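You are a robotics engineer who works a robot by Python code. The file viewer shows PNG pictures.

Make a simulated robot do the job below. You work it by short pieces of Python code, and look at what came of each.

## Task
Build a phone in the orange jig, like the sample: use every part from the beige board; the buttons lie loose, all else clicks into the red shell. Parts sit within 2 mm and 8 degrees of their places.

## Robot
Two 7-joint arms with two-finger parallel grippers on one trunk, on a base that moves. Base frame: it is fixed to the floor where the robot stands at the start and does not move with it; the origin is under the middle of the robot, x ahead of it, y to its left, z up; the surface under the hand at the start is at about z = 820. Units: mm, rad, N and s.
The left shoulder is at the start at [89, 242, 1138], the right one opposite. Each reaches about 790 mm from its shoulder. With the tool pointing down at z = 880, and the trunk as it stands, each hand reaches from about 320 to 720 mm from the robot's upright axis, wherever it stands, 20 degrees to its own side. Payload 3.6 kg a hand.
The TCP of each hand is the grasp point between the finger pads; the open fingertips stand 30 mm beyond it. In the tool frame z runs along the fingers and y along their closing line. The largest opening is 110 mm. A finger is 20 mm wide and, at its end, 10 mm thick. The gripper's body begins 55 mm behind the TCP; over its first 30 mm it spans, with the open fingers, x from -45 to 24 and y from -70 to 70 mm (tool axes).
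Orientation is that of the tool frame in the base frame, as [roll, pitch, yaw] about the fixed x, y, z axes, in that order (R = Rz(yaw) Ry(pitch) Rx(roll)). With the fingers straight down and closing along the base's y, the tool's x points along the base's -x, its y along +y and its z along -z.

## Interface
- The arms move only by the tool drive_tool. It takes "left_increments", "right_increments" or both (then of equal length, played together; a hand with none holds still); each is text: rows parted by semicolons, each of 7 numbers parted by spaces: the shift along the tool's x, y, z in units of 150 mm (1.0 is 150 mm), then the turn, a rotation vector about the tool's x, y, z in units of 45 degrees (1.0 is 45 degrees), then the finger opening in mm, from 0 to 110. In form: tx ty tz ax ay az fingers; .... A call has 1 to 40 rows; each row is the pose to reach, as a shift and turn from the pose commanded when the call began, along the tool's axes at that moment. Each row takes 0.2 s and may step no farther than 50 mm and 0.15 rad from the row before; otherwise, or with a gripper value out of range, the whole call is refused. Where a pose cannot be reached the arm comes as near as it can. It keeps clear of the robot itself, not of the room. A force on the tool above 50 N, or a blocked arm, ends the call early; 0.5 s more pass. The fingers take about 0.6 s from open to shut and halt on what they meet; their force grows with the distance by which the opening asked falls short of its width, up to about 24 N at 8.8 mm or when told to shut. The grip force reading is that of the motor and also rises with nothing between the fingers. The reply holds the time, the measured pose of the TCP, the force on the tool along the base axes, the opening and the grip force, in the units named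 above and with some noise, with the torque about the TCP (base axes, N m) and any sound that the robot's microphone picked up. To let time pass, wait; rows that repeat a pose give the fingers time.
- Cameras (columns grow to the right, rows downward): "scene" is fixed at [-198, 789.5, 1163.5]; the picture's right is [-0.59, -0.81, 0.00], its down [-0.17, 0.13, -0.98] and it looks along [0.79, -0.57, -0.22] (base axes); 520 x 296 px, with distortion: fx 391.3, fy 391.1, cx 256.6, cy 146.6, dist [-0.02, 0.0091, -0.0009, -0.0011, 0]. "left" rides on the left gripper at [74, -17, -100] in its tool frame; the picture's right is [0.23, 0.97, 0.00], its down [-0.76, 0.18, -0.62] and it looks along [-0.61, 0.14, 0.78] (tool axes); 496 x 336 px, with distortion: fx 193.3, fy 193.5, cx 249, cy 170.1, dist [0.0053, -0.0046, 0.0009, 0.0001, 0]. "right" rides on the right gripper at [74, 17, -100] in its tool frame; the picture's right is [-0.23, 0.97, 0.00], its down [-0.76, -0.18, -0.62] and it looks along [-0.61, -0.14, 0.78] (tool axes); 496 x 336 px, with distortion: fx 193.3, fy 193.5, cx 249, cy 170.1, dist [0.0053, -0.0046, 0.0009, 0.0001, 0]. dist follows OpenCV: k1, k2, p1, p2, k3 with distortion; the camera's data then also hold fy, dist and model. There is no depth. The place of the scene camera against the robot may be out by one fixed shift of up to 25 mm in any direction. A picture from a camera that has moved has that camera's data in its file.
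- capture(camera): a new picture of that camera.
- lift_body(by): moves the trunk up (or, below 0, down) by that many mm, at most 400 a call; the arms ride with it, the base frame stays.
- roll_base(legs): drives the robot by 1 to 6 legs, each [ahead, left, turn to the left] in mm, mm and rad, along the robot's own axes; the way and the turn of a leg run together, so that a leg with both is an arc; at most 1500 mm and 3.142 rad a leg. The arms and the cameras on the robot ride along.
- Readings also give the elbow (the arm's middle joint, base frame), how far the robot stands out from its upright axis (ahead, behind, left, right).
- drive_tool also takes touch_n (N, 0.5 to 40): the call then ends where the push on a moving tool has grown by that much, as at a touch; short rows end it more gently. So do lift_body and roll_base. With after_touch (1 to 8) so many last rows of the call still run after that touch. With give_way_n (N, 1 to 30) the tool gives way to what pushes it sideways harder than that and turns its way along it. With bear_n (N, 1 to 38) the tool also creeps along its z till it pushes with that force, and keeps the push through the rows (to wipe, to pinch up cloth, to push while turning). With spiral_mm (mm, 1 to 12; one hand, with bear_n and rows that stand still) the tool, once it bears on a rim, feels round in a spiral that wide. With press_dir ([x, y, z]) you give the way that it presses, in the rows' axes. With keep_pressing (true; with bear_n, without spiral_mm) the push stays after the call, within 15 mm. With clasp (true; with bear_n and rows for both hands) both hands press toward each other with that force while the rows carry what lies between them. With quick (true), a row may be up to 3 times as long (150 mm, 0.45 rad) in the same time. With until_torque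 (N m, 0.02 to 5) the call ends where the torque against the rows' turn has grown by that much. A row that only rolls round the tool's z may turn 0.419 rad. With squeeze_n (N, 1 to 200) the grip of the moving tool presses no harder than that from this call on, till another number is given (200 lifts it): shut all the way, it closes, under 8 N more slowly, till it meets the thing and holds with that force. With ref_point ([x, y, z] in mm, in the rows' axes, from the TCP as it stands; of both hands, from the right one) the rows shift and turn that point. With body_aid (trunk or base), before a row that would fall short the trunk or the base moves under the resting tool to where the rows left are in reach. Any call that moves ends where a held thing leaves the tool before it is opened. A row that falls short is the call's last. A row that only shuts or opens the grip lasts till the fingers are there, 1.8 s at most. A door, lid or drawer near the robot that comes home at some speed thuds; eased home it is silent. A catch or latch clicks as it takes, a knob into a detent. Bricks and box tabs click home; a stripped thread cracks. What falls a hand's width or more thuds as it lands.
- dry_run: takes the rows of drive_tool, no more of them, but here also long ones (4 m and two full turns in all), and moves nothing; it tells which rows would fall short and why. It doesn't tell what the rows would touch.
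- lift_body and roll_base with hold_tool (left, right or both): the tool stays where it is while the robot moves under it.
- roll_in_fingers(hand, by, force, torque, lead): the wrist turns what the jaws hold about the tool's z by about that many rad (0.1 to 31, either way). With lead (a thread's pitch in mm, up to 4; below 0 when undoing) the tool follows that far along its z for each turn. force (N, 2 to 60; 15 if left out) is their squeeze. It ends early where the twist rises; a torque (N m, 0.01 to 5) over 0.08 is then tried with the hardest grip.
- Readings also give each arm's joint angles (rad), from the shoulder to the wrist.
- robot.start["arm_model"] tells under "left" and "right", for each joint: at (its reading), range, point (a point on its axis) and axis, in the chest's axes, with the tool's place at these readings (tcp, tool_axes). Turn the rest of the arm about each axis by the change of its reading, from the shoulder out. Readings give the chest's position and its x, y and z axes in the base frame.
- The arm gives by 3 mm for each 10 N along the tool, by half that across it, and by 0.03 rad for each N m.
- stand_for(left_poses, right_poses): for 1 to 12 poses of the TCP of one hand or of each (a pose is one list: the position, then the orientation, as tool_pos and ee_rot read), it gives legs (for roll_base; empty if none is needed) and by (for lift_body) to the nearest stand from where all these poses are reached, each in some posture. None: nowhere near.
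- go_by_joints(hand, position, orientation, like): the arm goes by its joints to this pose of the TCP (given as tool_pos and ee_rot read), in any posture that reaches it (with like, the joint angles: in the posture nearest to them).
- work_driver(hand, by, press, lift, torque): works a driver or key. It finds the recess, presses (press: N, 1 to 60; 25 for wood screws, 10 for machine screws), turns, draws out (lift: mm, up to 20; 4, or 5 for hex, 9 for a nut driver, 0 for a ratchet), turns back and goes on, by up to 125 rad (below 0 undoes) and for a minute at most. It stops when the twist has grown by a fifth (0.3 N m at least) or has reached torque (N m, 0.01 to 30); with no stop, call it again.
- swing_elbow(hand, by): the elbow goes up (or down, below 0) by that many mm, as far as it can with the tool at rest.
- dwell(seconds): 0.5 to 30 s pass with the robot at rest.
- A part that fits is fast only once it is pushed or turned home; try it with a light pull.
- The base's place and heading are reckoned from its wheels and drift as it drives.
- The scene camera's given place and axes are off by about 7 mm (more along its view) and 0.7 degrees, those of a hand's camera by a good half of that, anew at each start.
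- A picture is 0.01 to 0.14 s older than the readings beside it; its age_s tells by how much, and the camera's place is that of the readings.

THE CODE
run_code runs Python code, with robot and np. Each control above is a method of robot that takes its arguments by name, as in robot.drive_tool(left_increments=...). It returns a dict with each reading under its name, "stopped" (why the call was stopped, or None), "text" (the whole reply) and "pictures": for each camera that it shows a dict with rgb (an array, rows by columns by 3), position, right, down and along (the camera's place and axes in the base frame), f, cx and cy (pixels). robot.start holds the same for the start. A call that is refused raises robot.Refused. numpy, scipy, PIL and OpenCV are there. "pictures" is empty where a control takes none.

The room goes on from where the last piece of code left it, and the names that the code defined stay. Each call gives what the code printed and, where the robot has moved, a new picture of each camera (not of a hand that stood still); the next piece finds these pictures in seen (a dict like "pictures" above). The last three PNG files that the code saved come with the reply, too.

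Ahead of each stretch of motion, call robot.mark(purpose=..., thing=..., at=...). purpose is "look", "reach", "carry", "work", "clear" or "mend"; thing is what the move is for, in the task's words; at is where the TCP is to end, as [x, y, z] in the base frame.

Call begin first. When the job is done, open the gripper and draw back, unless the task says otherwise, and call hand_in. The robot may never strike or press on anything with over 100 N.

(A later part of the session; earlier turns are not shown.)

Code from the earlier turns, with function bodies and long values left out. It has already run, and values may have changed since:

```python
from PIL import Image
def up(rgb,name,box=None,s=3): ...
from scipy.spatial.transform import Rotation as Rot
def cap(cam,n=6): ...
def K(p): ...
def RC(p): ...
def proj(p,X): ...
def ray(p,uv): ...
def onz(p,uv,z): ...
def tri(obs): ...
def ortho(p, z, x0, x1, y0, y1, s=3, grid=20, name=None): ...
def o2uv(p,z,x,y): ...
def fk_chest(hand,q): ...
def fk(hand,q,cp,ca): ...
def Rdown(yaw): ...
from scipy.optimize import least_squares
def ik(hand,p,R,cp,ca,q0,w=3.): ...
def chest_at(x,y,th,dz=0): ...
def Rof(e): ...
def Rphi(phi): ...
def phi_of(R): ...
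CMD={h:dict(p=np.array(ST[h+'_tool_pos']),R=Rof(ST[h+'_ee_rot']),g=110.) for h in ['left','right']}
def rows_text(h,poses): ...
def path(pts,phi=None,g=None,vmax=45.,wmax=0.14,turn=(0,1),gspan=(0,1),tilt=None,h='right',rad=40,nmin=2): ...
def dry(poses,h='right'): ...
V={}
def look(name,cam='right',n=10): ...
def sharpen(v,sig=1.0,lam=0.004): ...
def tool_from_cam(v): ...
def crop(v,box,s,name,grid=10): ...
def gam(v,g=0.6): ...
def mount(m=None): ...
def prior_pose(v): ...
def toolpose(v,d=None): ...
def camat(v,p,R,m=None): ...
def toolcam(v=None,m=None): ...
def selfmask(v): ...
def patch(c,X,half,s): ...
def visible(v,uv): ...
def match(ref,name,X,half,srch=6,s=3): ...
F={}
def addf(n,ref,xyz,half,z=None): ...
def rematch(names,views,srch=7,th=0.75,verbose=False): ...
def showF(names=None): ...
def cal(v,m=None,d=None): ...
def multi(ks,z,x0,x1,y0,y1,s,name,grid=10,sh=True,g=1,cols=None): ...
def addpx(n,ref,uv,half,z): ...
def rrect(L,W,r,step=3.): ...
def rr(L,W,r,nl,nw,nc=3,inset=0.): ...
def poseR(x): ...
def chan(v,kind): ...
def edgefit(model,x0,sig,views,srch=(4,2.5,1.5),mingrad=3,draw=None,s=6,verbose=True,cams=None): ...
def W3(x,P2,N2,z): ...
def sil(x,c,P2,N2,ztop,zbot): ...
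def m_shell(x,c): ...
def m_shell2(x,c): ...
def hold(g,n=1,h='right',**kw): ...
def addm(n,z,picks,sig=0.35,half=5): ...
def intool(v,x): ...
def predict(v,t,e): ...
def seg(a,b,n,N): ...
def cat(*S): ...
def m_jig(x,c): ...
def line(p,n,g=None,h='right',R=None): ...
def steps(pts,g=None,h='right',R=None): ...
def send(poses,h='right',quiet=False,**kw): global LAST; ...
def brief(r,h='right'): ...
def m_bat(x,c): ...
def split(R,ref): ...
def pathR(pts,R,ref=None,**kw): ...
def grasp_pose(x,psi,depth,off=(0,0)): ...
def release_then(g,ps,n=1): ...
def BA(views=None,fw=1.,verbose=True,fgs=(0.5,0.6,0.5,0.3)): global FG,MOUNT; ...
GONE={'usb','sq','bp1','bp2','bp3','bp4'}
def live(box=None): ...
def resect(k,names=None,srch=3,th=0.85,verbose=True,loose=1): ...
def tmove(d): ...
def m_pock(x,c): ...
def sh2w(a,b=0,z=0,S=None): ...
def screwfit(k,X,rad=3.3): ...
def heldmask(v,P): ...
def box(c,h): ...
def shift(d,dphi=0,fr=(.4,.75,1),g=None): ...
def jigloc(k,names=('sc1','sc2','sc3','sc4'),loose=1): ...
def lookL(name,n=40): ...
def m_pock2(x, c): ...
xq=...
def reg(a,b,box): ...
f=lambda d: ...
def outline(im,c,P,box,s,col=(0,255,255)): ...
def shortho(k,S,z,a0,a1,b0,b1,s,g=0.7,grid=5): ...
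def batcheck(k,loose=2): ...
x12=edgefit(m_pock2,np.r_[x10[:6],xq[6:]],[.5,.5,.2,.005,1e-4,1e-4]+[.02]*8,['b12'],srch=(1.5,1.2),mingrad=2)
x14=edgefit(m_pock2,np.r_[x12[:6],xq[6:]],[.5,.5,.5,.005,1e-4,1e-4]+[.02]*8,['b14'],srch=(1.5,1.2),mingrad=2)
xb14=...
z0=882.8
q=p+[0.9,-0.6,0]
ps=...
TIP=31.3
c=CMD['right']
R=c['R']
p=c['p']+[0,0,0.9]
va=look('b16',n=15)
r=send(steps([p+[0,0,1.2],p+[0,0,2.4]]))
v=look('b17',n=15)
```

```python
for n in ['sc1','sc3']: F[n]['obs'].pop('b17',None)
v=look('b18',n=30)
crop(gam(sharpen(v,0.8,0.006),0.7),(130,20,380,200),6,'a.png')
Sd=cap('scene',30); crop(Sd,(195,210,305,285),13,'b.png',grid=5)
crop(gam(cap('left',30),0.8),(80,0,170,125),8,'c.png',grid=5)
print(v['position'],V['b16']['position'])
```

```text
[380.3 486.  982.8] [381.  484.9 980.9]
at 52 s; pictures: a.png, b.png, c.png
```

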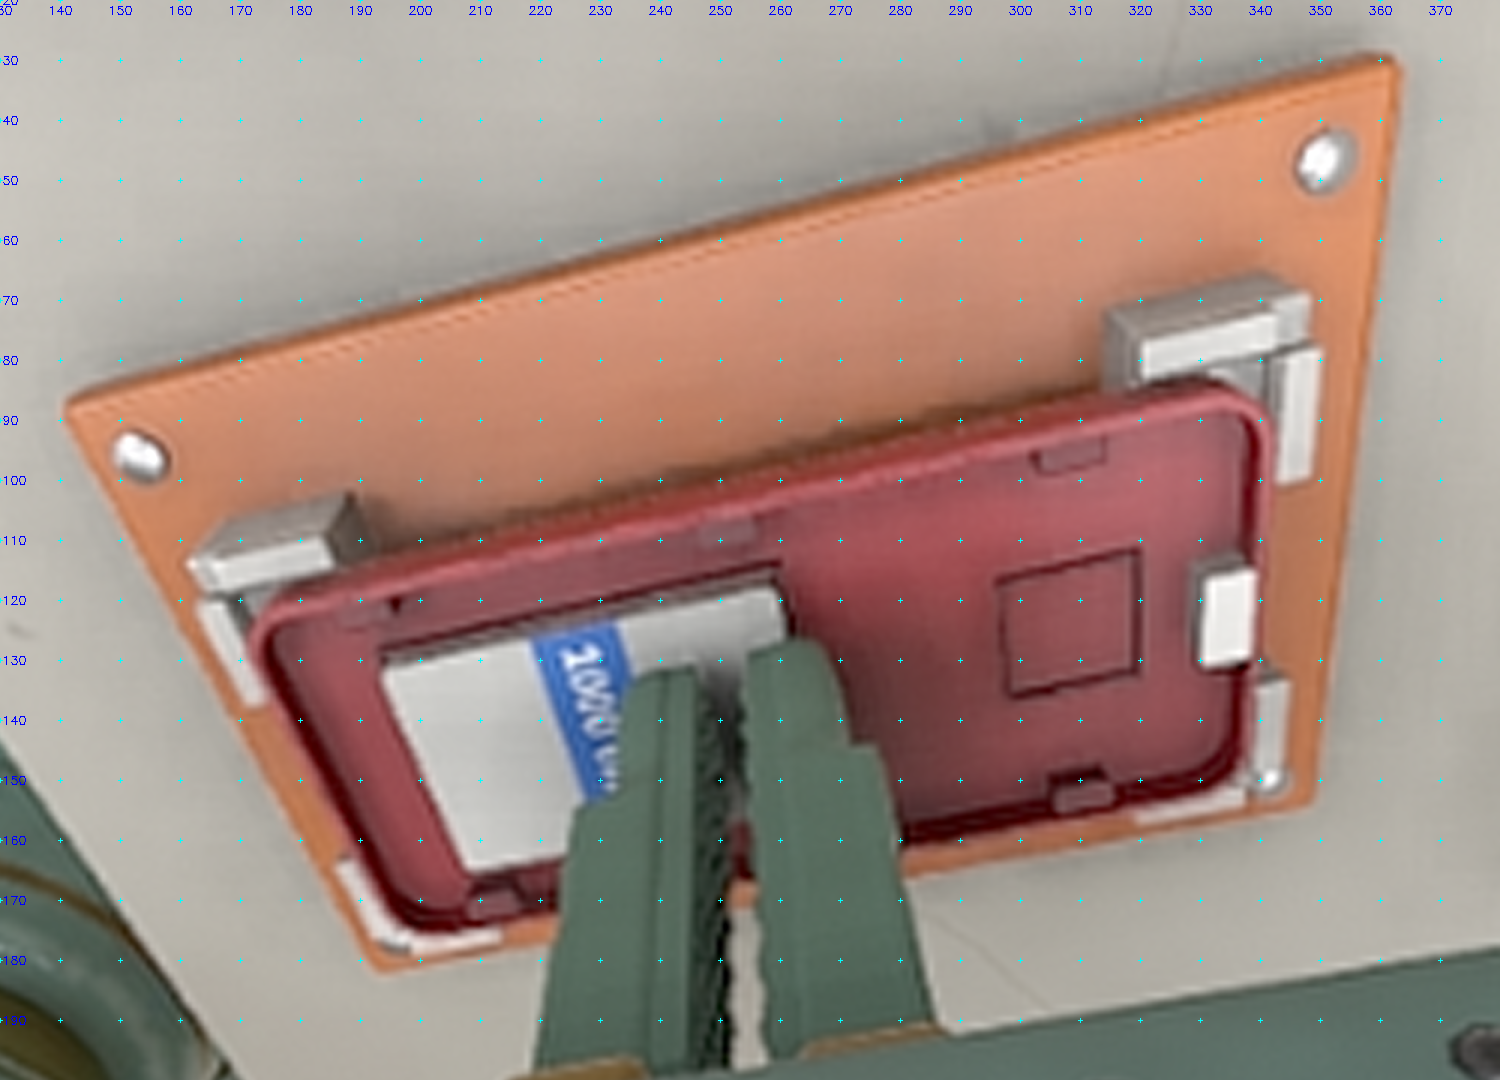

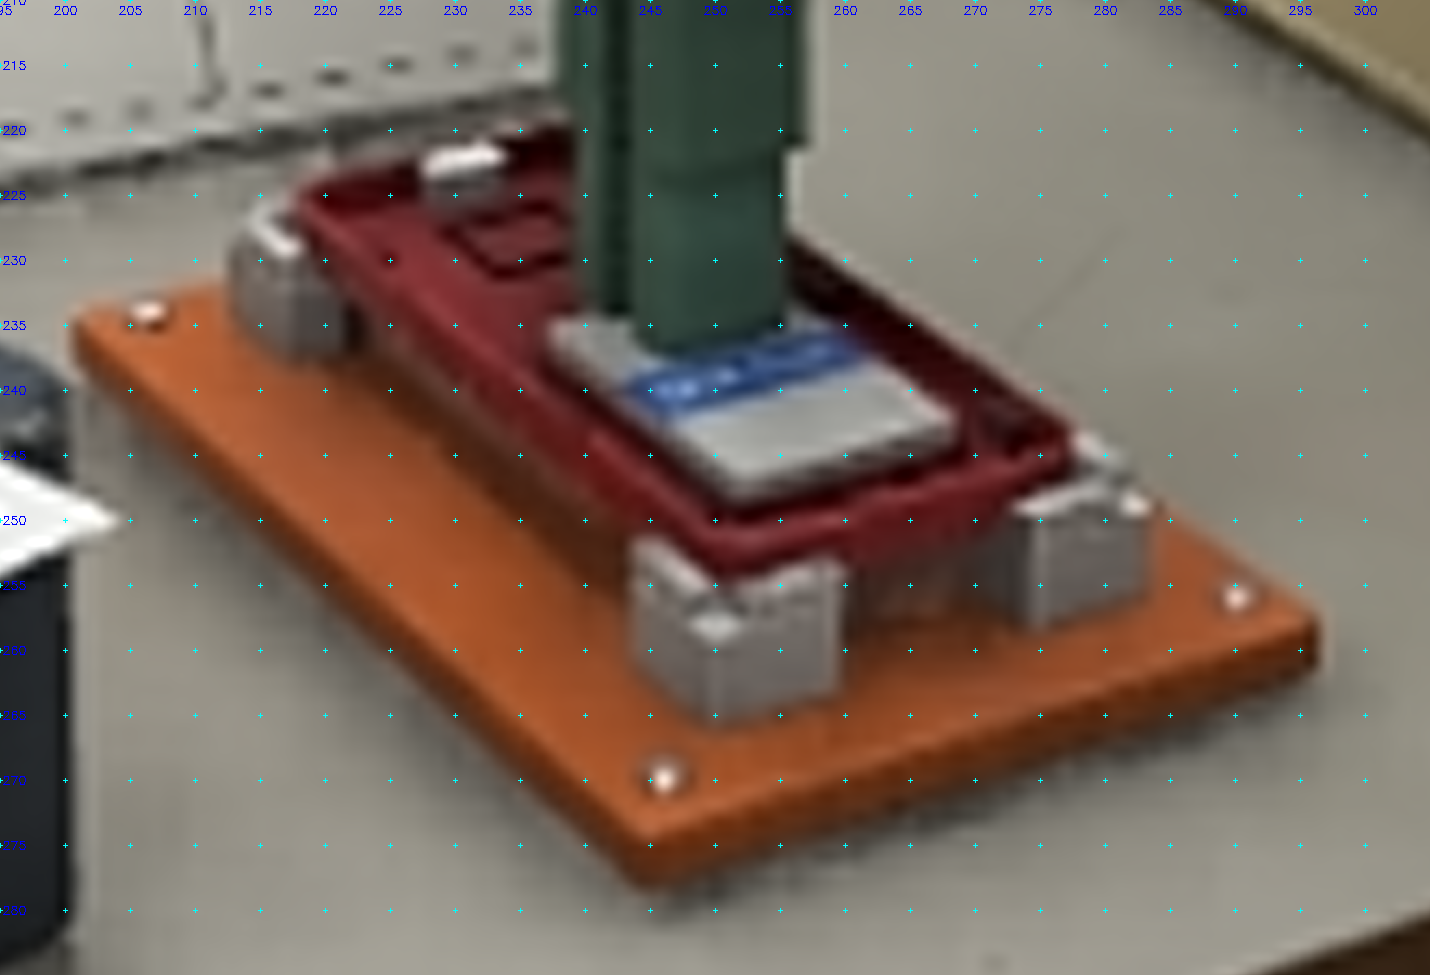

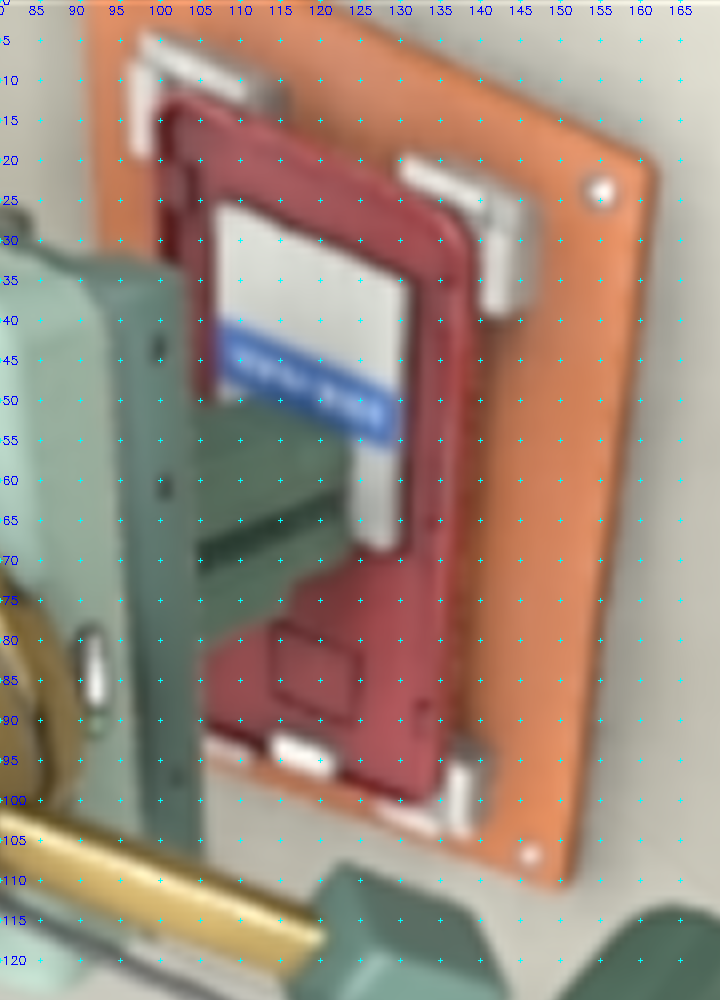

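```python
# jig frame model from the earlier screw positions
J0=np.array([*(F['sc2']['X'][:2]+F['sc3']['X'][:2])/2,831.6,-0.066,0,0]); 
SCR={n:poseR(J0).T@(F[n]['X']-J0[:3]) for n in ['sc1','sc2','sc3']}; SCR['sc4']=-SCR['sc1']*[1,1,0]
print(J0,SCR)
GONE|={'sc1','sc2','sc3','sc4','wf','padFL','padFR','wn','blkNL','blkNR'}
prior_pose(v); c=cal('b18'); a=onz(c,screwfit('b18',onz(c,(153.5,96),831.6)),831.6); b=onz(c,screwfit('b18',onz(c,(350.5,47),831.6)),831.6)
print(a,b,np.linalg.norm(a-b))
d0=SCR['sc3']-SCR['sc1']; yaw=np.arctan2(*(b-a)[1::-1])-np.arctan2(*d0[1::-1]); J=np.array([0,0,831.6,yaw,0,0]); J[:2]=((a+b)/2-poseR(J)@(SCR['sc1']+SCR['sc3'])/2)[:2]; print(J)
v['mask']=heldmask(v,box([0,0,-10],(12,24,41)))
x18=edgefit(m_pock2,np.r_[J[:2]+[-.9,-.3],852.5,yaw,0,0,xq[6:]],[1,1,.5,.005,1e-4,1e-4]+[.02]*8,['b18'],srch=(2,1.5,1.2),mingrad=2)
xb18=edgefit(m_bat,np.r_[sh2w(-22,0,-1.,x18),x18[3],0,0,53.3,34.35],[1,.5,1.5,.02,.02,.02,.05,.05],['b18'],mingrad=6,srch=(1.5,1.2))
print(poseR(x18).T@(xb18[:3]-x18[:3]),toolpose(v)[0])
robot.mark(purpose="mend",thing="battery",at=[*xb18[:2].round().tolist(),883])
c=CMD['right']; R=c['R']; p=c['p'].copy(); q=np.array([xb18[0],xb18[1]+0.8,0])
ps=[(p+[0,0,3],R,6),(p+[-5,0,5.5],R,4),(q+[3,0,889],R,2),(q+[0,0,888],R,2)]+[(q+[0,0,z],R,2) for z in np.arange(886.5,876,-1.3)]
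r=send(ps,touch_n=6)
```

```text
[380.9338817  410.45577348 831.6         -0.066        0.           0.        ] {'sc1': array([-77.04390741,  44.35313968,   0.12535941]), 'sc2': array([-75.75214396, -43.86920149,   0.52062496]), 'sc3': array([75.75214396, 43.86920149, -0.37779081]), 'sc4': array([ 77.04390741, -44.35313968,  -0.        ])}
[292.47916016 462.21836386 831.6       ] [443.88952748 451.36752837 831.6       ] 151.79868234373845
[365.81494    412.74072189 831.6         -0.06837556   0.           0.        ]
x [364.572, 412.262, 852.427, -0.069, 0.0, 0.0, -22.101, 54.776, 35.701, 41.829, 17.546, 17.766, -5.679, -0.02] 
   sd [0.114, 0.198, 0.403, 0.002, 0.0, 0.0, 0.02, 0.02, 0.02, 0.02, 0.02, 0.02, 0.02, 0.02] n 23 rms 0.34
x [342.592, 413.745, 851.859, -0.074, 0.002, -0.002, 53.301, 34.35] 
   sd [0.236, 0.29, 0.684, 0.008, 0.015, 0.019, 0.05, 0.05] n 18 rms 0.3
[-22.03039865  -0.02861512  -0.56830572] [360.78917811 412.84339592 883.62220217]
t=55.2 pos [341.1, 413.7, 881.5] cmd [342.6 414.5 881.5] phi -93.7 zaxis [ 0.0029 -0.0102] F [-0.9, 0.0, 1.0] M [0.0, 0.04, 0.0] open 0.0 grip 3.6 q [1.65, -0.17, -1.69, 1.62, -2.24, 1.79, -0.16]
    ['heard: snap', "stopped in row 11 (right hand): the force on the tool changed by as much as was asked; the commanded pose now lies on the row's line, as far along as the tool got"]
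at 55 s; pictures: scene, right
```

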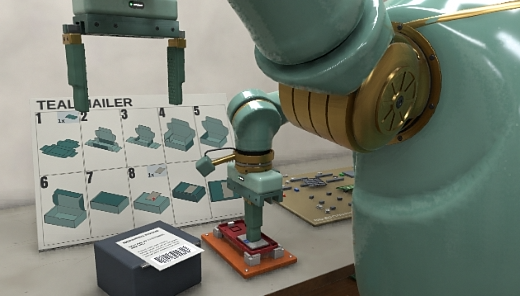

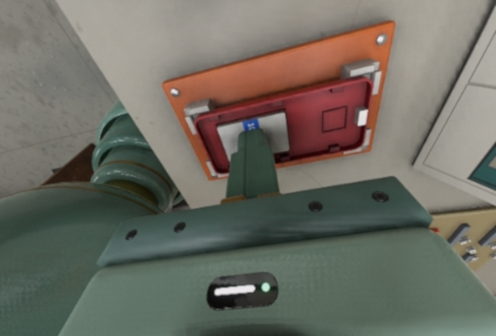

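```python
def scr(n,Jx=None): Jx=J if Jx is None else Jx; return Jx[:3]+poseR(Jx)@SCR[n]
def jigloc(k,names=('sc1','sc2','sc3','sc4'),loose=2,Jx=None,verbose=True):
    prior_pose(V[k]); V[k]['d']=np.zeros(6)
    for it in range(2):
        ns=[];U=[]
        for n in names:
            X=scr(n,Jx); im,uv=patch(cal(k),X,5,2)
            if visible(V[k],uv): U.append(screwfit(k,X)); ns.append(n)
        if not ns: print('no screws'); return
        X=np.array([scr(n,Jx) for n in ns]); U=np.array(U)
        f=lambda d: np.r_[(proj(cal(k,None,d),X)-U).ravel()/0.15,d/np.r_[.5,.5,.4,.001,.001,.0015]/loose]
        V[k]['d']=least_squares(f,np.zeros(6),x_scale=[1,1,1,.003,.003,.003]).x
    if verbose: print('jigloc',ns,V[k]['d'][:3].round(2),V[k]['d'][3:].round(4),'res',np.abs(proj(cal(k),X)-U).max().round(2),'tool',toolpose(V[k])[0].round(2))
v=look('b19',n=30)
for k,Jx in [('b13',J0),('b14',J0),('b19',J)]:
    jigloc(k,['sc1','sc3'],Jx=Jx); V[k]['mask']=heldmask(V[k],box([0,0,-10],(12,24 if k=='b13' else 19,41)))
    x=edgefit(m_pock2,np.r_[Jx[:2]+[-.9,-.3],852.3,Jx[3],0,0,xq[6:]],[1,1,.5,.005,1e-4,1e-4]+[.02]*8,[k],srch=(2,1.5,1.2),mingrad=2,verbose=False)
    xb_=edgefit(m_bat,np.r_[sh2w(-22,0,-1.,x),x[3],0,0,53.3,34.35],[1,.05,1.5,.02,.002,.002,.05,.05],[k],mingrad=6,srch=(1.5,1.2),verbose=False)
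    print('  ',x[:4].round(3),(poseR(x).T@(xb_[:3]-x[:3])).round(2),intool(V[k],xb_)[0].round(2),V[k]['rd']['right_tool_pos'],V[k]['position'])
Image.fromarray(np.vstack([crop(gam(sharpen(V[k],.8,.006),0.7),(190,95,310,140),11,None,grid=5) for k in ('b14','b19')])).save('a.png')
```

```text
jigloc ['sc1', 'sc3'] [-0.44 -1.16  0.35] [-0.0002 -0.     -0.0013] res 0.02 tool [356.76 412.76 883.  ]
   [380.146 409.563 851.815  -0.066] [-22.26  -0.01  -1.78] [-1.55  1.23 32.97] [357.4, 414.8, 883.0] [378.4   485.805 981.7  ]
jigloc ['sc1', 'sc3'] [-0.3  -0.67 -0.14] [-0.0002  0.     -0.0014] res 0.02 tool [356.85 412.61 882.69]
   [380.363 409.505 851.501  -0.066] [-22.41  -0.    -1.67] [-1.56  1.17 32.86] [357.1, 414.3, 882.8] [378.5 484.7 982.5]
jigloc ['sc1', 'sc3'] [0.97 0.97 0.82] [ 0.0004 -0.0008 -0.0033] res 0.04 tool [341.71 414.5  882.86]
   [365.148 412.056 851.674  -0.069] [-22.46  -0.01  -1.61] [-0.53  0.97 32.81] [341.1, 413.7, 881.5] [362.  486.7 981.5]
at 55 s; pictures: a.png
```

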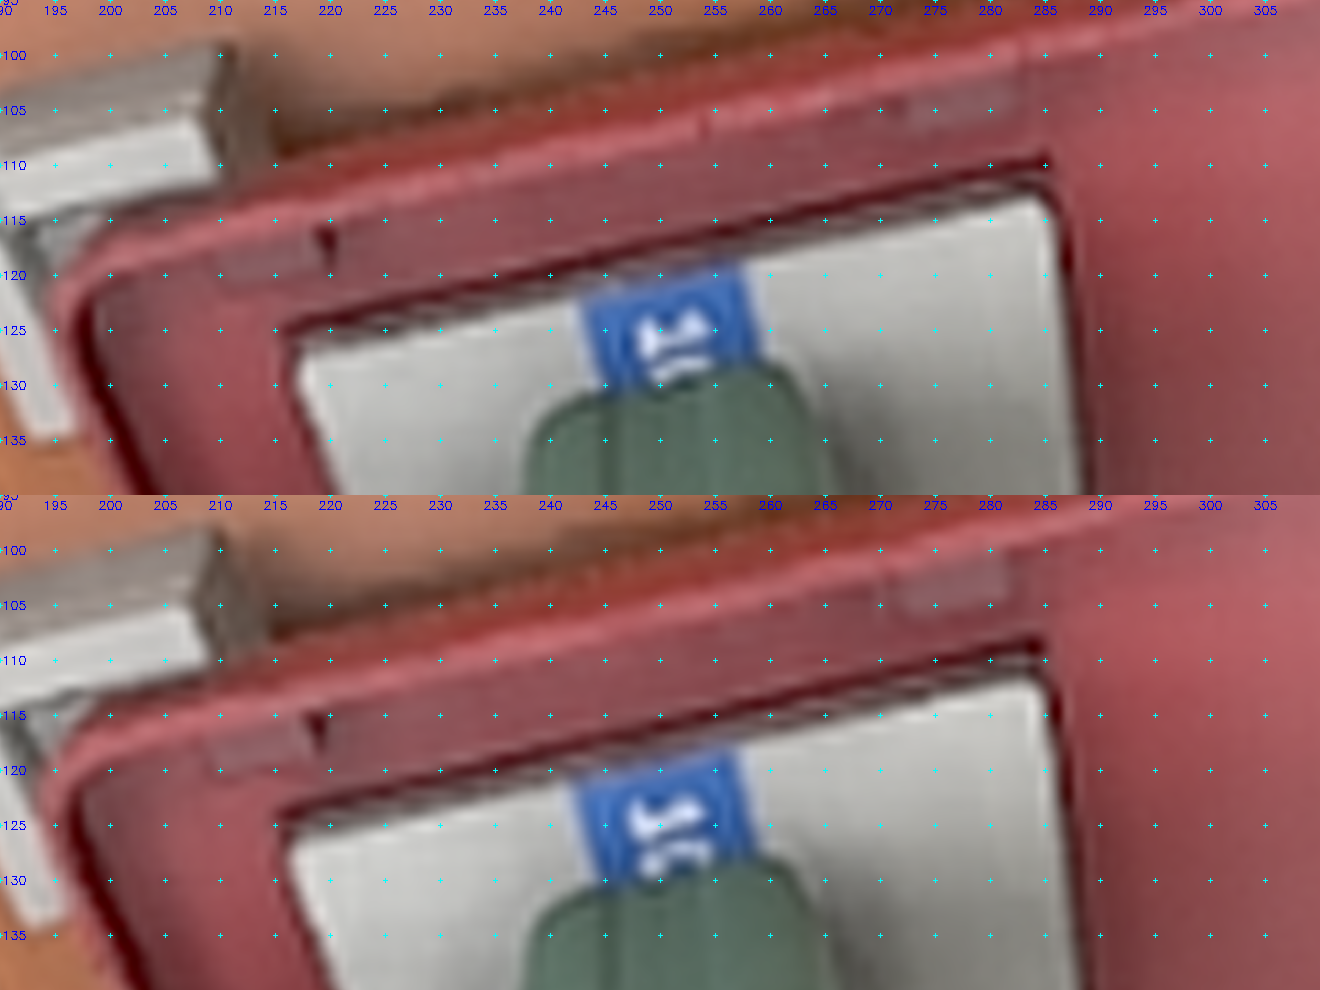

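```python
robot.mark(purpose="work",thing="battery",at=[342.7,413.6,881.2])
c=CMD['right']; R=c['R']; p=c['p'].copy(); q=p+[0.8,-0.6,0]
ps=[(p+[0,0,3.5],R,2),(q+[0,0,5],R,57),(q+[0,0,5],R,57)]+[(q+[0,0,z],R,57) for z in (3,1.5,0.5,-0.5,-1.5,-2.5,-3.5,-4.5)]
r=send(ps,touch_n=2.5,squeeze_n=200); v=look('b20',n=20); jigloc('b20',['sc1','sc3'])
xB=np.r_[342.7,413.6,851.2,-0.069,0,0]; print(intool(v,xB))
```

```text
t=58.8 pos [340.4, 415.2, 877.4] cmd [343.4 413.9 877.4] phi -93.8 zaxis [0.0007 0.002 ] F [-0.2, -0.1, 1.5] M [-0.04, -0.01, -0.03] open 57.6 grip 0.1 q [1.64, -0.16, -1.7, 1.62, -2.25, 1.77, -0.15]
    ["stopped in row 11 (right hand): the force on the tool changed by as much as was asked; the commanded pose now lies on the row's line, as far along as the tool got"]
jigloc ['sc1', 'sc3'] [ 2.19 -0.13  0.15] [-0.     -0.0009 -0.0023] res 0.02 tool [342.76 414.83 877.76]
(array([-1.29029874, -0.01183754, 26.55918586]), array([ 1.56979667,  0.0012147 , -0.00228298]))
at 59 s; pictures: scene, right
```

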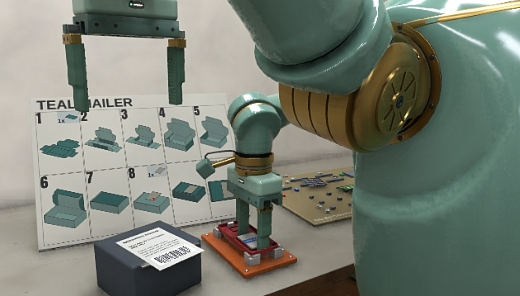

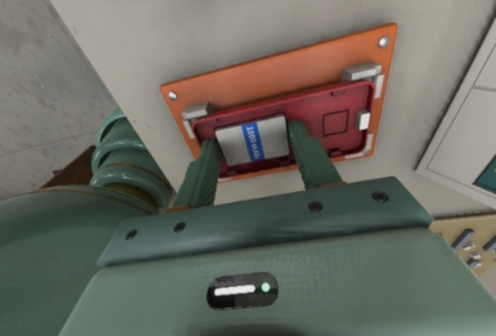

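```python
c=CMD['right']; p=c['p']+[0,0,3.3]
r=send(steps([c['p']+[0,0,2],p])); v=look('b21',n=20); jigloc('b21',['sc1','sc3']); print(intool(v,xB))
```

```text
t=59.4 pos [340.4, 415.5, 879.9] cmd [343.4 413.9 880.7] phi -93.7 zaxis [-0.0015  0.0021] F [-0.9, 0.3, 0.7] M [-0.02, -0.01, 0.01] open 57.6 grip 0.1 q [1.64, -0.16, -1.69, 1.62, -2.24, 1.77, -0.15]
jigloc ['sc1', 'sc3'] [2.13 0.28 1.06] [ 0.0003 -0.0013 -0.0038] res 0.05 tool [342.63 415.36 881.39]
(array([-1.82928058,  0.19149163, 30.18664307]), array([ 1.56979549, -0.00004669, -0.00246498]))
at 59 s; pictures: scene, right
```

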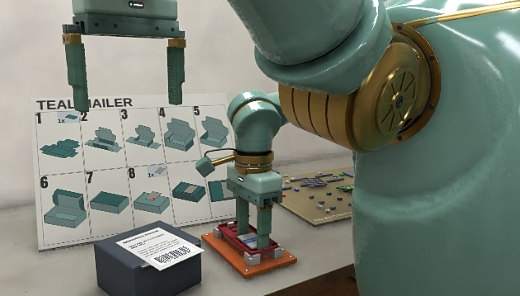

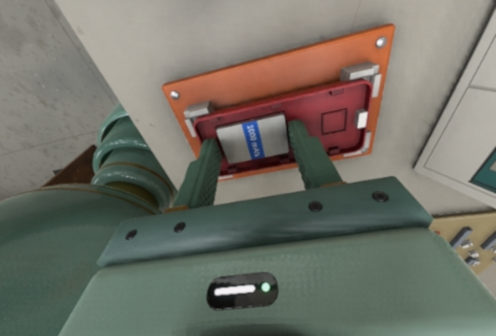

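```python
c=CMD['right']; R=c['R']; p=c['p'].copy()
r=send([(p,R,50.0),(p,R,50.0)]); va=look('b22',n=15)
if 51.5<r['right_opening']<53.6:
    r=send(steps([p+[0,0,1.0],p+[0,0,2.0]])); v=look('b23',n=15); jigloc('b22',['sc1','sc3']); jigloc('b23',['sc1','sc3'])
    Image.fromarray(np.vstack([crop(gam(x,0.7),(160,30,400,185),4,None,grid=20) for x in (va,v)])).save('a.png')
    print('speaker pocket moved px',reg(va,v,(312,100,352,140)),'battery',reg(va,v,(225,118,280,158)))
```

```text
t=60.2 pos [340.7, 415.9, 879.5] cmd [343.4 413.9 880.7] phi -93.7 zaxis [ 0.0044 -0.0033] F [0.5, -0.7, 1.1] M [0.01, -0.03, 0.02] open 52.7 grip 5.3 q [1.65, -0.17, -1.7, 1.62, -2.24, 1.78, -0.15]
    ['right_mean force: [0.4, -0.24, 0.3]']
t=60.8 pos [341.1, 415.0, 883.1] cmd [343.4 413.9 882.7] phi -93.8 zaxis [ 0.0073 -0.0045] F [0.1, 0.9, -0.2] M [0.03, 0.0, -0.04] open 52.7 grip 5.5 q [1.65, -0.16, -1.7, 1.62, -2.24, 1.78, -0.15]
jigloc ['sc1', 'sc3'] [1.9  0.54 1.3 ] [ 0.0004 -0.0012 -0.003 ] res 0.05 tool [342.98 415.76 881.06]
jigloc ['sc1', 'sc3'] [1.66 1.19 0.16] [ 0.0003 -0.0008 -0.0024] res 0.04 tool [342.85 414.98 882.69]
speaker pocket moved px (0.995, array([0.11, 0.03], dtype=float32)) battery (1.0, array([ 0.01, -0.02], dtype=float32))
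at 61 s; pictures: scene, right, a.png
```

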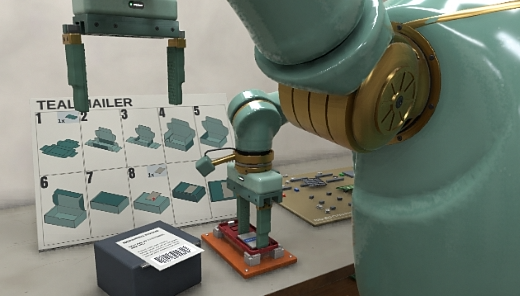

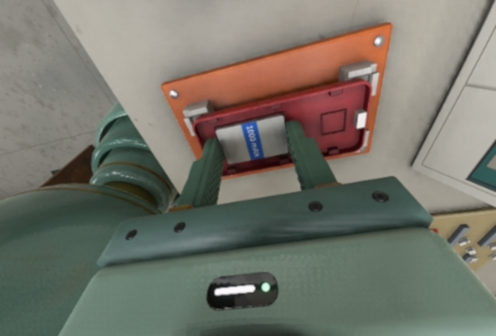

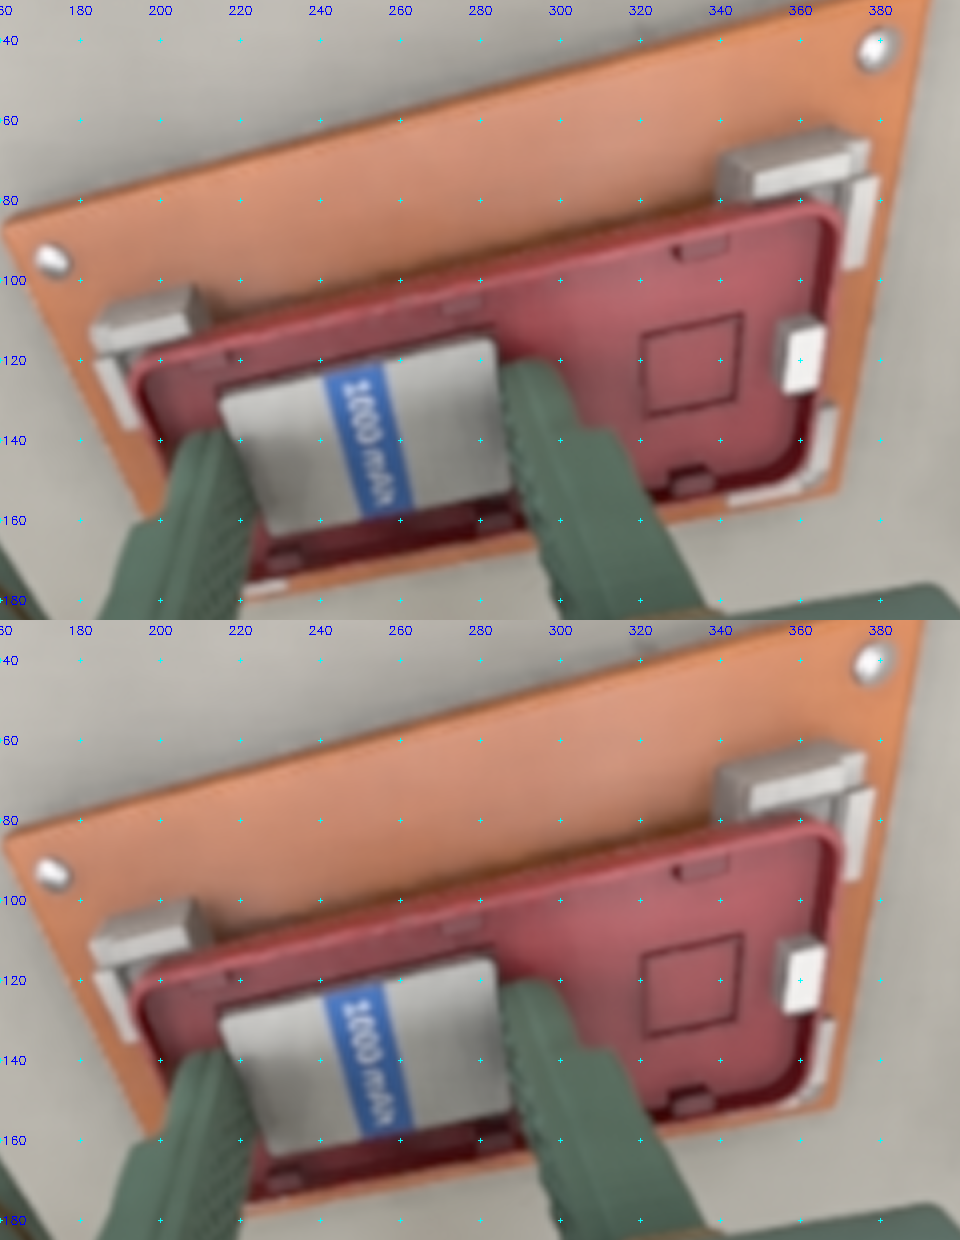

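```python
robot.mark(purpose="clear",thing="battery",at=[343,414,900])
c=CMD['right']; R=c['R']; p=c['p'].copy(); q=p+[0,0,-1.9]
r=send([(q,R,50),(q,R,57),(q,R,57)])
XS=np.array([579.9,-52.9,829.5]); pre=XS+[0,0,TIP+35]
robot.mark(purpose="reach",thing="speaker",at=pre.round().tolist())
ps=path([(q[0],q[1],940),(450,200,945),(pre[0]-10,pre[1]+10,935),pre],phi=-0.5,g=30,turn=(.12,.85),gspan=(.15,.6),rad=50)
print(len(ps),dry(ps)); r=send(ps); v=look('s1',n=30); resect('s1',live((-300,300)),loose=2)
up(sharpen(v,0.8,0.01)['rgb'],'a.png',(0,0,496,230),3.1)
crop(gam(sharpen(v,0.8,0.006),0.7),(215,85,295,145),16,'b.png',grid=5)
```

```text
t=61.5 pos [339.6, 415.1, 881.0] cmd [343.4 413.9 880.8] phi -93.7 zaxis [-0.0014  0.0031] F [0.0, -0.1, 1.2] M [-0.02, 0.01, 0.04] open 56.8 grip 0.1 q [1.64, -0.16, -1.7, 1.62, -2.24, 1.77, -0.15]
    ['right_mean force: [0.43, 0.18, -0.41]']
16 every row is in reach
t=65.1 pos [582.9, -48.4, 897.3] cmd [579.9 -52.9 895.8] phi -27.9 zaxis [-0.0009 -0.0081] F [0.4, 0.2, -0.3] M [0.0, -0.01, 0.0] open 30.4 grip 0.1 q [1.92, 0.96, -1.96, 1.52, -1.94, 1.57, -2.47]
resect s1 4 [ 0.03 -0.51  0.21] [-0.0003  0.0002 -0.0016] rms 0.27 tool [583.01 -49.18 897.13]
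at 65 s; pictures: scene, right, a.png, b.png
```

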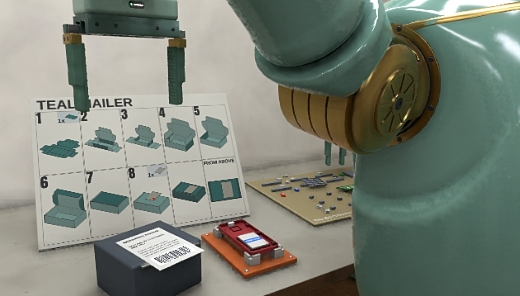

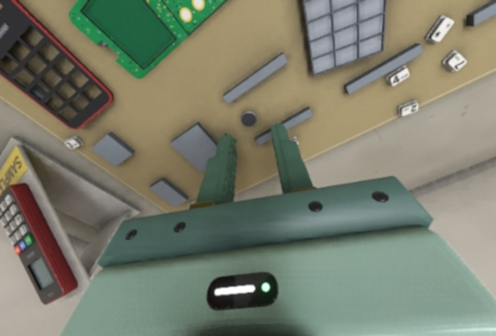

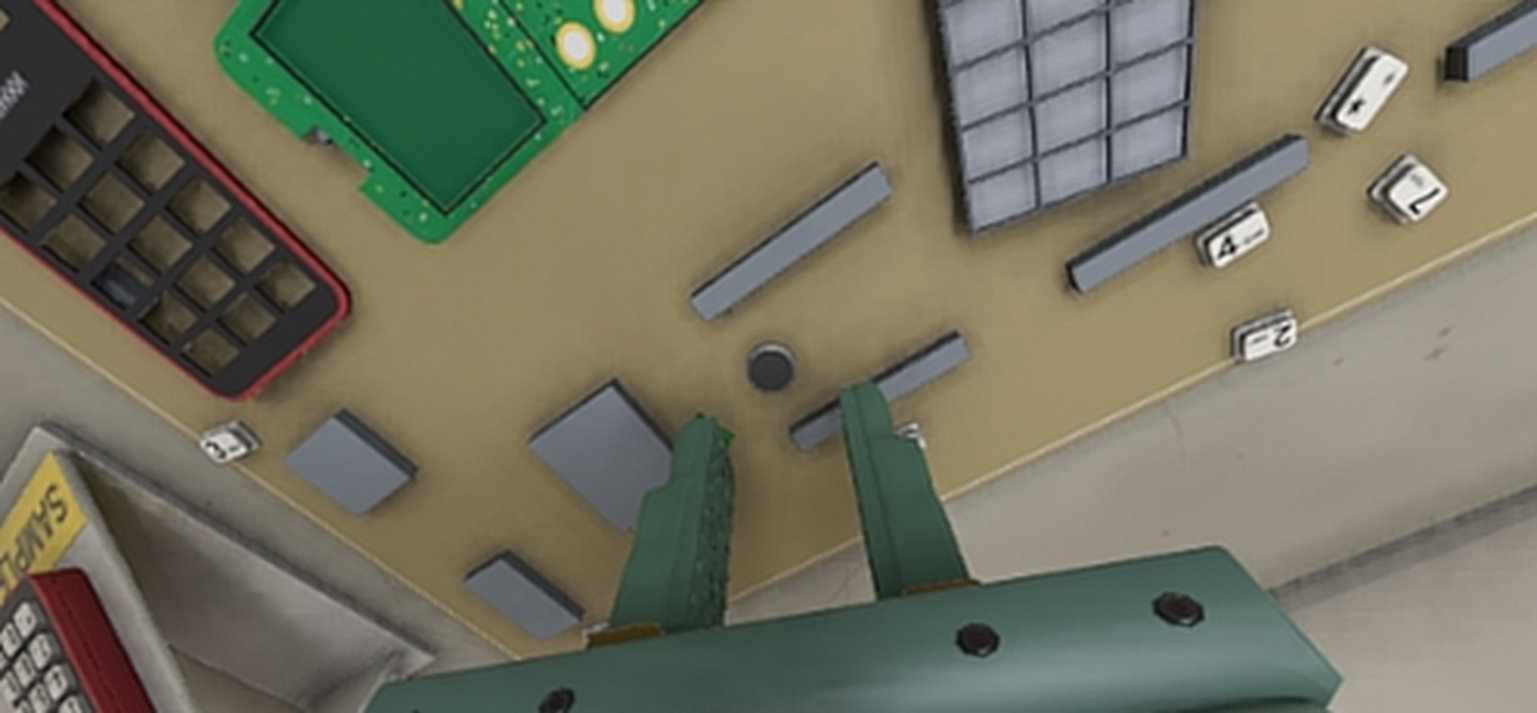

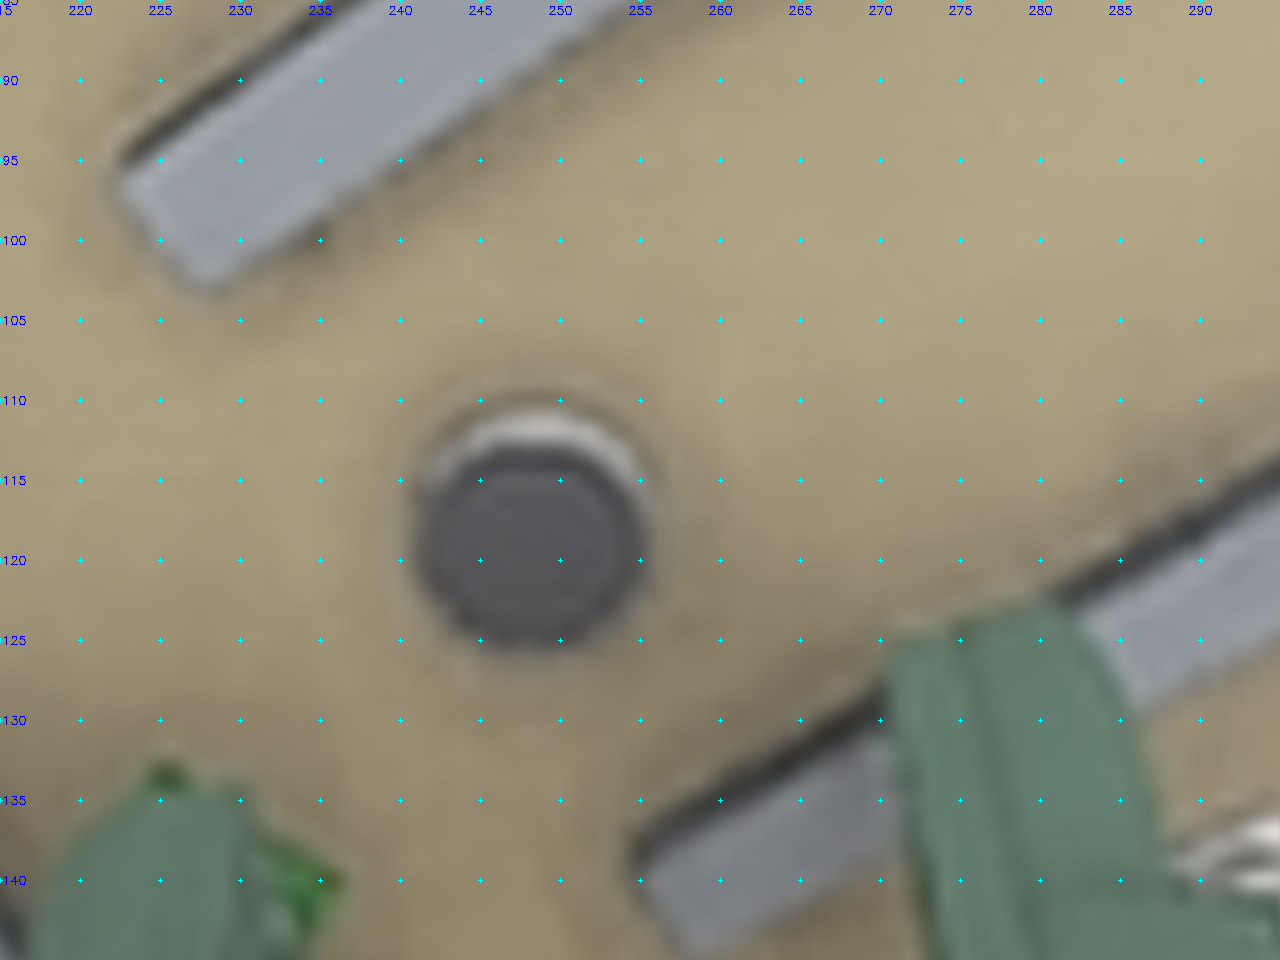

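```python
def resync(v=None,rot=True):
    c=CMD['right']; p,R=toolpose(v); c['p']=p.copy()
    if rot:
        f,T=split(R,c['phi']); f0,T0=split(c['R'],c['phi']); c['R']=Rot.from_euler('z',f-f0).as_matrix()@c['R']; c['phi']=c['phi_t']=f
GONE|={'coin'}
for n,(uv,h,z) in dict(barA1=((227,97),6,832),barA2=((283,58),6,832),barB1=((259,140),5,832),barC1=((350,88),6,832),barC2=((418,50),6,832),pad1=((113,149),22,832),pad2=((169,192),20,832),k3=((73,142),9,832),k4=((398,76),9,832),k2=((408,108),9,832),pad3=((190,135),12,832),barD=((473,20),6,832)).items(): addpx(n,'s1',uv,h,z)
new=['barA1','barA2','barB1','barC1','barC2','pad1','pad2','k3','k4','k2','pad3','barD']
rematch(new,['a1','r1','r0','L0','a2'],srch=4,th=0.85)
BA(verbose=['s1','a1']); showF(new+['k_b','k_c','coin','t1'])
def m_disc(x,c):
    a=np.arange(24)*2*np.pi/24; N2=np.c_[np.cos(a),np.sin(a)]
    return [(*W3(x,N2*x[6]/2,N2,0),'lum',1)]
xsp=edgefit(m_disc,[580,-52.5,831,0,0,0,15],[3,3,4,1e-4,1e-4,1e-4,2],['s1','a1','r1'],mingrad=5,draw='a.png')
def m_fing(x,g):
    # x: centre x,y, tip z, half width, inner offset, thickness
    out=[]; w=x[3]
    def E(a,b,n,N):
        t=(np.arange(n)+.5)[:,None]/n; P=np.array(a)*(1-t)+np.array(b)*t+[x[0],x[1],0]; T=np.array(b,float)-a; T/=np.linalg.norm(T)
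        out.append((P,np.tile(np.array([N,T],float),(n,1,1)),'r',1))
    for sg in (1,-1):
        yi=sg*(g/2+x[4])
        E((w,yi+sg*1.2,x[2]),(w,yi+sg*5.5,x[2]),3,(1,0,0))
        if sg==-1 or g>45: E((-w+2,yi,x[2]),(w-2,yi,x[2]),6,(0,-sg,0)) if sg==-1 else None
        if g>45 or sg==-1: E((-w,yi,x[2]-3),(-w,yi,x[2]-22),6,(0,-sg,0))
    return out
fv=['r1','a1','a2','b1','s1','j1']; cams={k:toolcam(V[k]) for k in fv}; old={k:V[k].get('mask') for k in fv}
for k in fv: V[k]['mask']=np.zeros((336,496),np.uint8); cams[k]['g']=V[k]['rd']['right_opening']
xf=edgefit(lambda x,c:m_fing(x,c['g']),[0,0,31,9.5,0.4,10],[2,2,3,1,1,1e-3],fv[:5],srch=(2,1.5,1.2),mingrad=8,cams=cams,draw='b.png')
for k in fv: V[k].pop('mask')
```

```text
mount [ 3.82 -2.73 -7.05] [-0.003  -0.0041  0.0029] sd [0.4396 0.2582 0.7759 0.0012 0.0018 0.001 ] FG [ 9.31 29.9   0.38 -0.01] rms 0.51
   s1 14 [ 0.16 -0.24  0.26] [-0.0001 -0.0001  0.0001] rms px 0.11
   a1 31 [0.45 0.39 0.38] [ 0.0001 -0.0008  0.0005] rms px 0.17
barA1 [551.2 -51.3 832.6] [0.6 0.6 1.6] ['s1', 'a1', 'r1', 'r0']
barA2 [559.2   2.7 831.3] [0.6 0.4 1.5] ['s1', 'a1', 'r1', 'r0']
barB1 [604.2 -57.9 830.3] [0.8 0.6 1.5] ['s1', 'a1', 'r1', 'r0', 'L0']
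barC1 [619.6  34.1 823.2] [2.2 0.7 4.1] ['s1', 'r1']
barC2 [620.   81.2 835.4] [1.  0.7 1.7] ['s1', 'r1', 'r0']
pad1 [ 510.  -180.1  832. ] [0. 0. 0.] ['s1']
pad2 [ 585.9 -190.6  832. ] [0. 0. 0.] ['s1']
k3 [ 479.5 -202.2  832.1] [0.6 0.7 1. ] ['s1', 'r1', 'r0', 'a2']
k4 [630.1  65.2 833.9] [1.2 0.7 2. ] ['s1', 'r1', 'r0']
k2 [663.2  63.5 835.3] [1.5 0.6 1.9] ['s1', 'r1', 'r0']
pad3 [ 553.3 -105.7  832.1] [0.6 0.8 1.6] ['s1', 'r1', 'r0']
barD [628.7 118.8 829.3] [1.  1.  1.7] ['s1', 'r1']
k_b [618.4  97.2 832.3] [0.7 0.5 1.2] ['a1', 'r0', 'r1', 's1']
k_c [648.7 102.3 832.6] [0.9 0.5 1.3] ['a1', 'r0', 'r1', 's1']
coin [580.8 -52.5 828.6] [0.6 0.5 1.1] ['a1', 'r0', 'r1', 'L0', 'j4', 's1']
t1 [376.5 141.7 826. ] [0.4 0.3 0.8] ['a2', 'L0', 'j1', 'j2', 'j3']
x [579.992, -52.096, 829.536, -0.0, 0.0, 0.0, 13.736] 
   sd [0.294, 0.239, 0.733, 0.0, 0.0, 0.0, 0.13] n 72 rms 0.77
x [-0.348, -0.341, 30.928, 9.601, 0.69, 10.0] 
   sd [0.205, 0.045, 0.375, 0.073, 0.11, 0.001] n 97 rms 0.5
at 65 s; pictures: a.png, b.png
```

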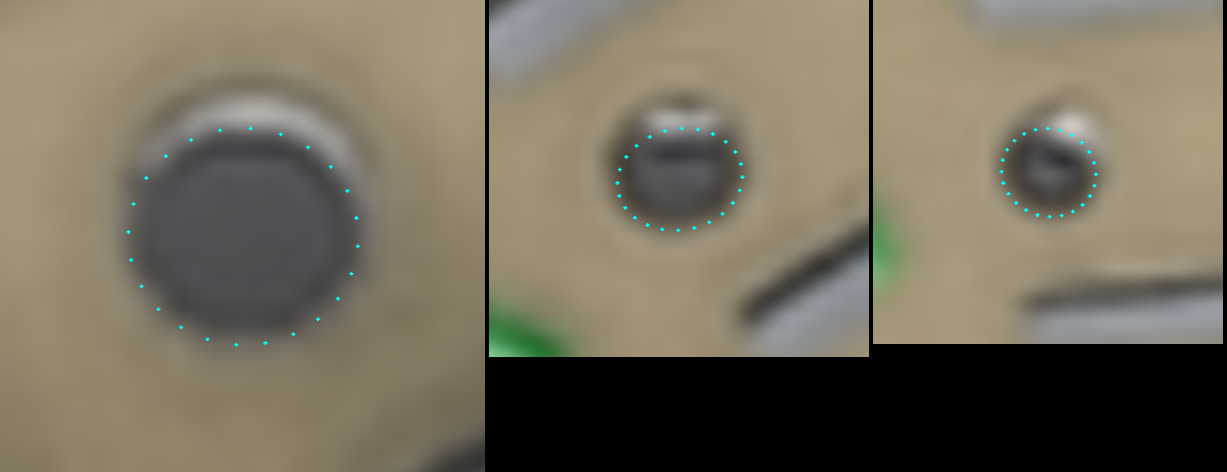

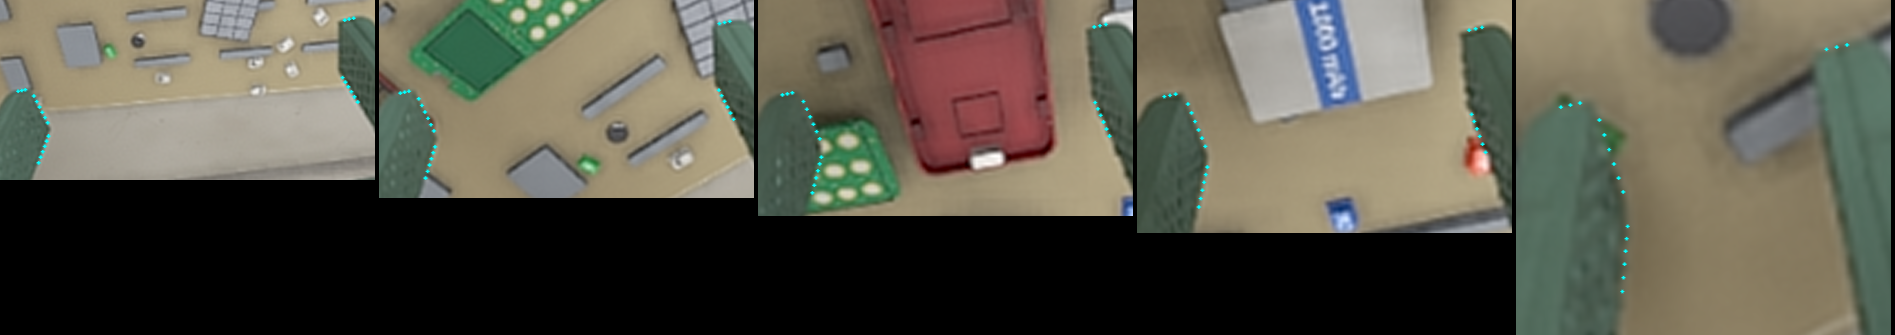

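```python
resync(V['s1']); FC=np.array([-0.3,-0.3])
def goto_tool(k,X,t):
    """shift that brings world point X to tool point t, from the pose measured in view k"""
    p,R=toolpose(V[k]); return X-(p+R@np.array(t,float))
XS=np.array([579.8,-52.0,830.0])
d=goto_tool('s1',XS,[*FC,TIP-2.5]); print(d)
robot.mark(purpose="reach",thing="speaker",at=[580,-52,859])
r=send(shift(d+[0,0,1.0],fr=(.3,.6,.85,1),g=22)); v=look('s2',n=30); resect('s2',live((-300,300)),loose=2)
xsp=edgefit(m_disc,xsp,[3,3,4,1e-4,1e-4,1e-4,2],['s2','s1','a1'],mingrad=5); print(intool(v,xsp)[0])
crop(gam(sharpen(v,0.8,0.006),0.7),(215,110,295,170),16,'b.png',grid=5)
```

```text
[ -3.4303697   -2.44459848 -38.37523182]
t=66.3 pos [578.1, -50.8, 860.2] cmd [579.7 -51.4 859.8] phi -27.9 zaxis [-0.0009 -0.0081] F [-0.6, -0.4, -0.3] M [-0.02, -0.01, 0.01] open 22.5 grip 0.1 q [1.83, 0.96, -1.96, 1.52, -1.95, 1.48, -2.43]
resect s2 8 [-0.28 -0.13  0.3 ] [ 0.0005 -0.0011  0.0005] rms 0.6 tool [577.81 -50.97 860.88]
x [580.037, -51.835, 829.647, -0.0, 0.0, 0.0, 13.425] 
   sd [0.289, 0.244, 0.679, 0.0, 0.0, 0.0, 0.111] n 66 rms 0.76
[-2.26491312  0.49963662 31.23707202]
at 66 s; pictures: scene, right, b.png
```

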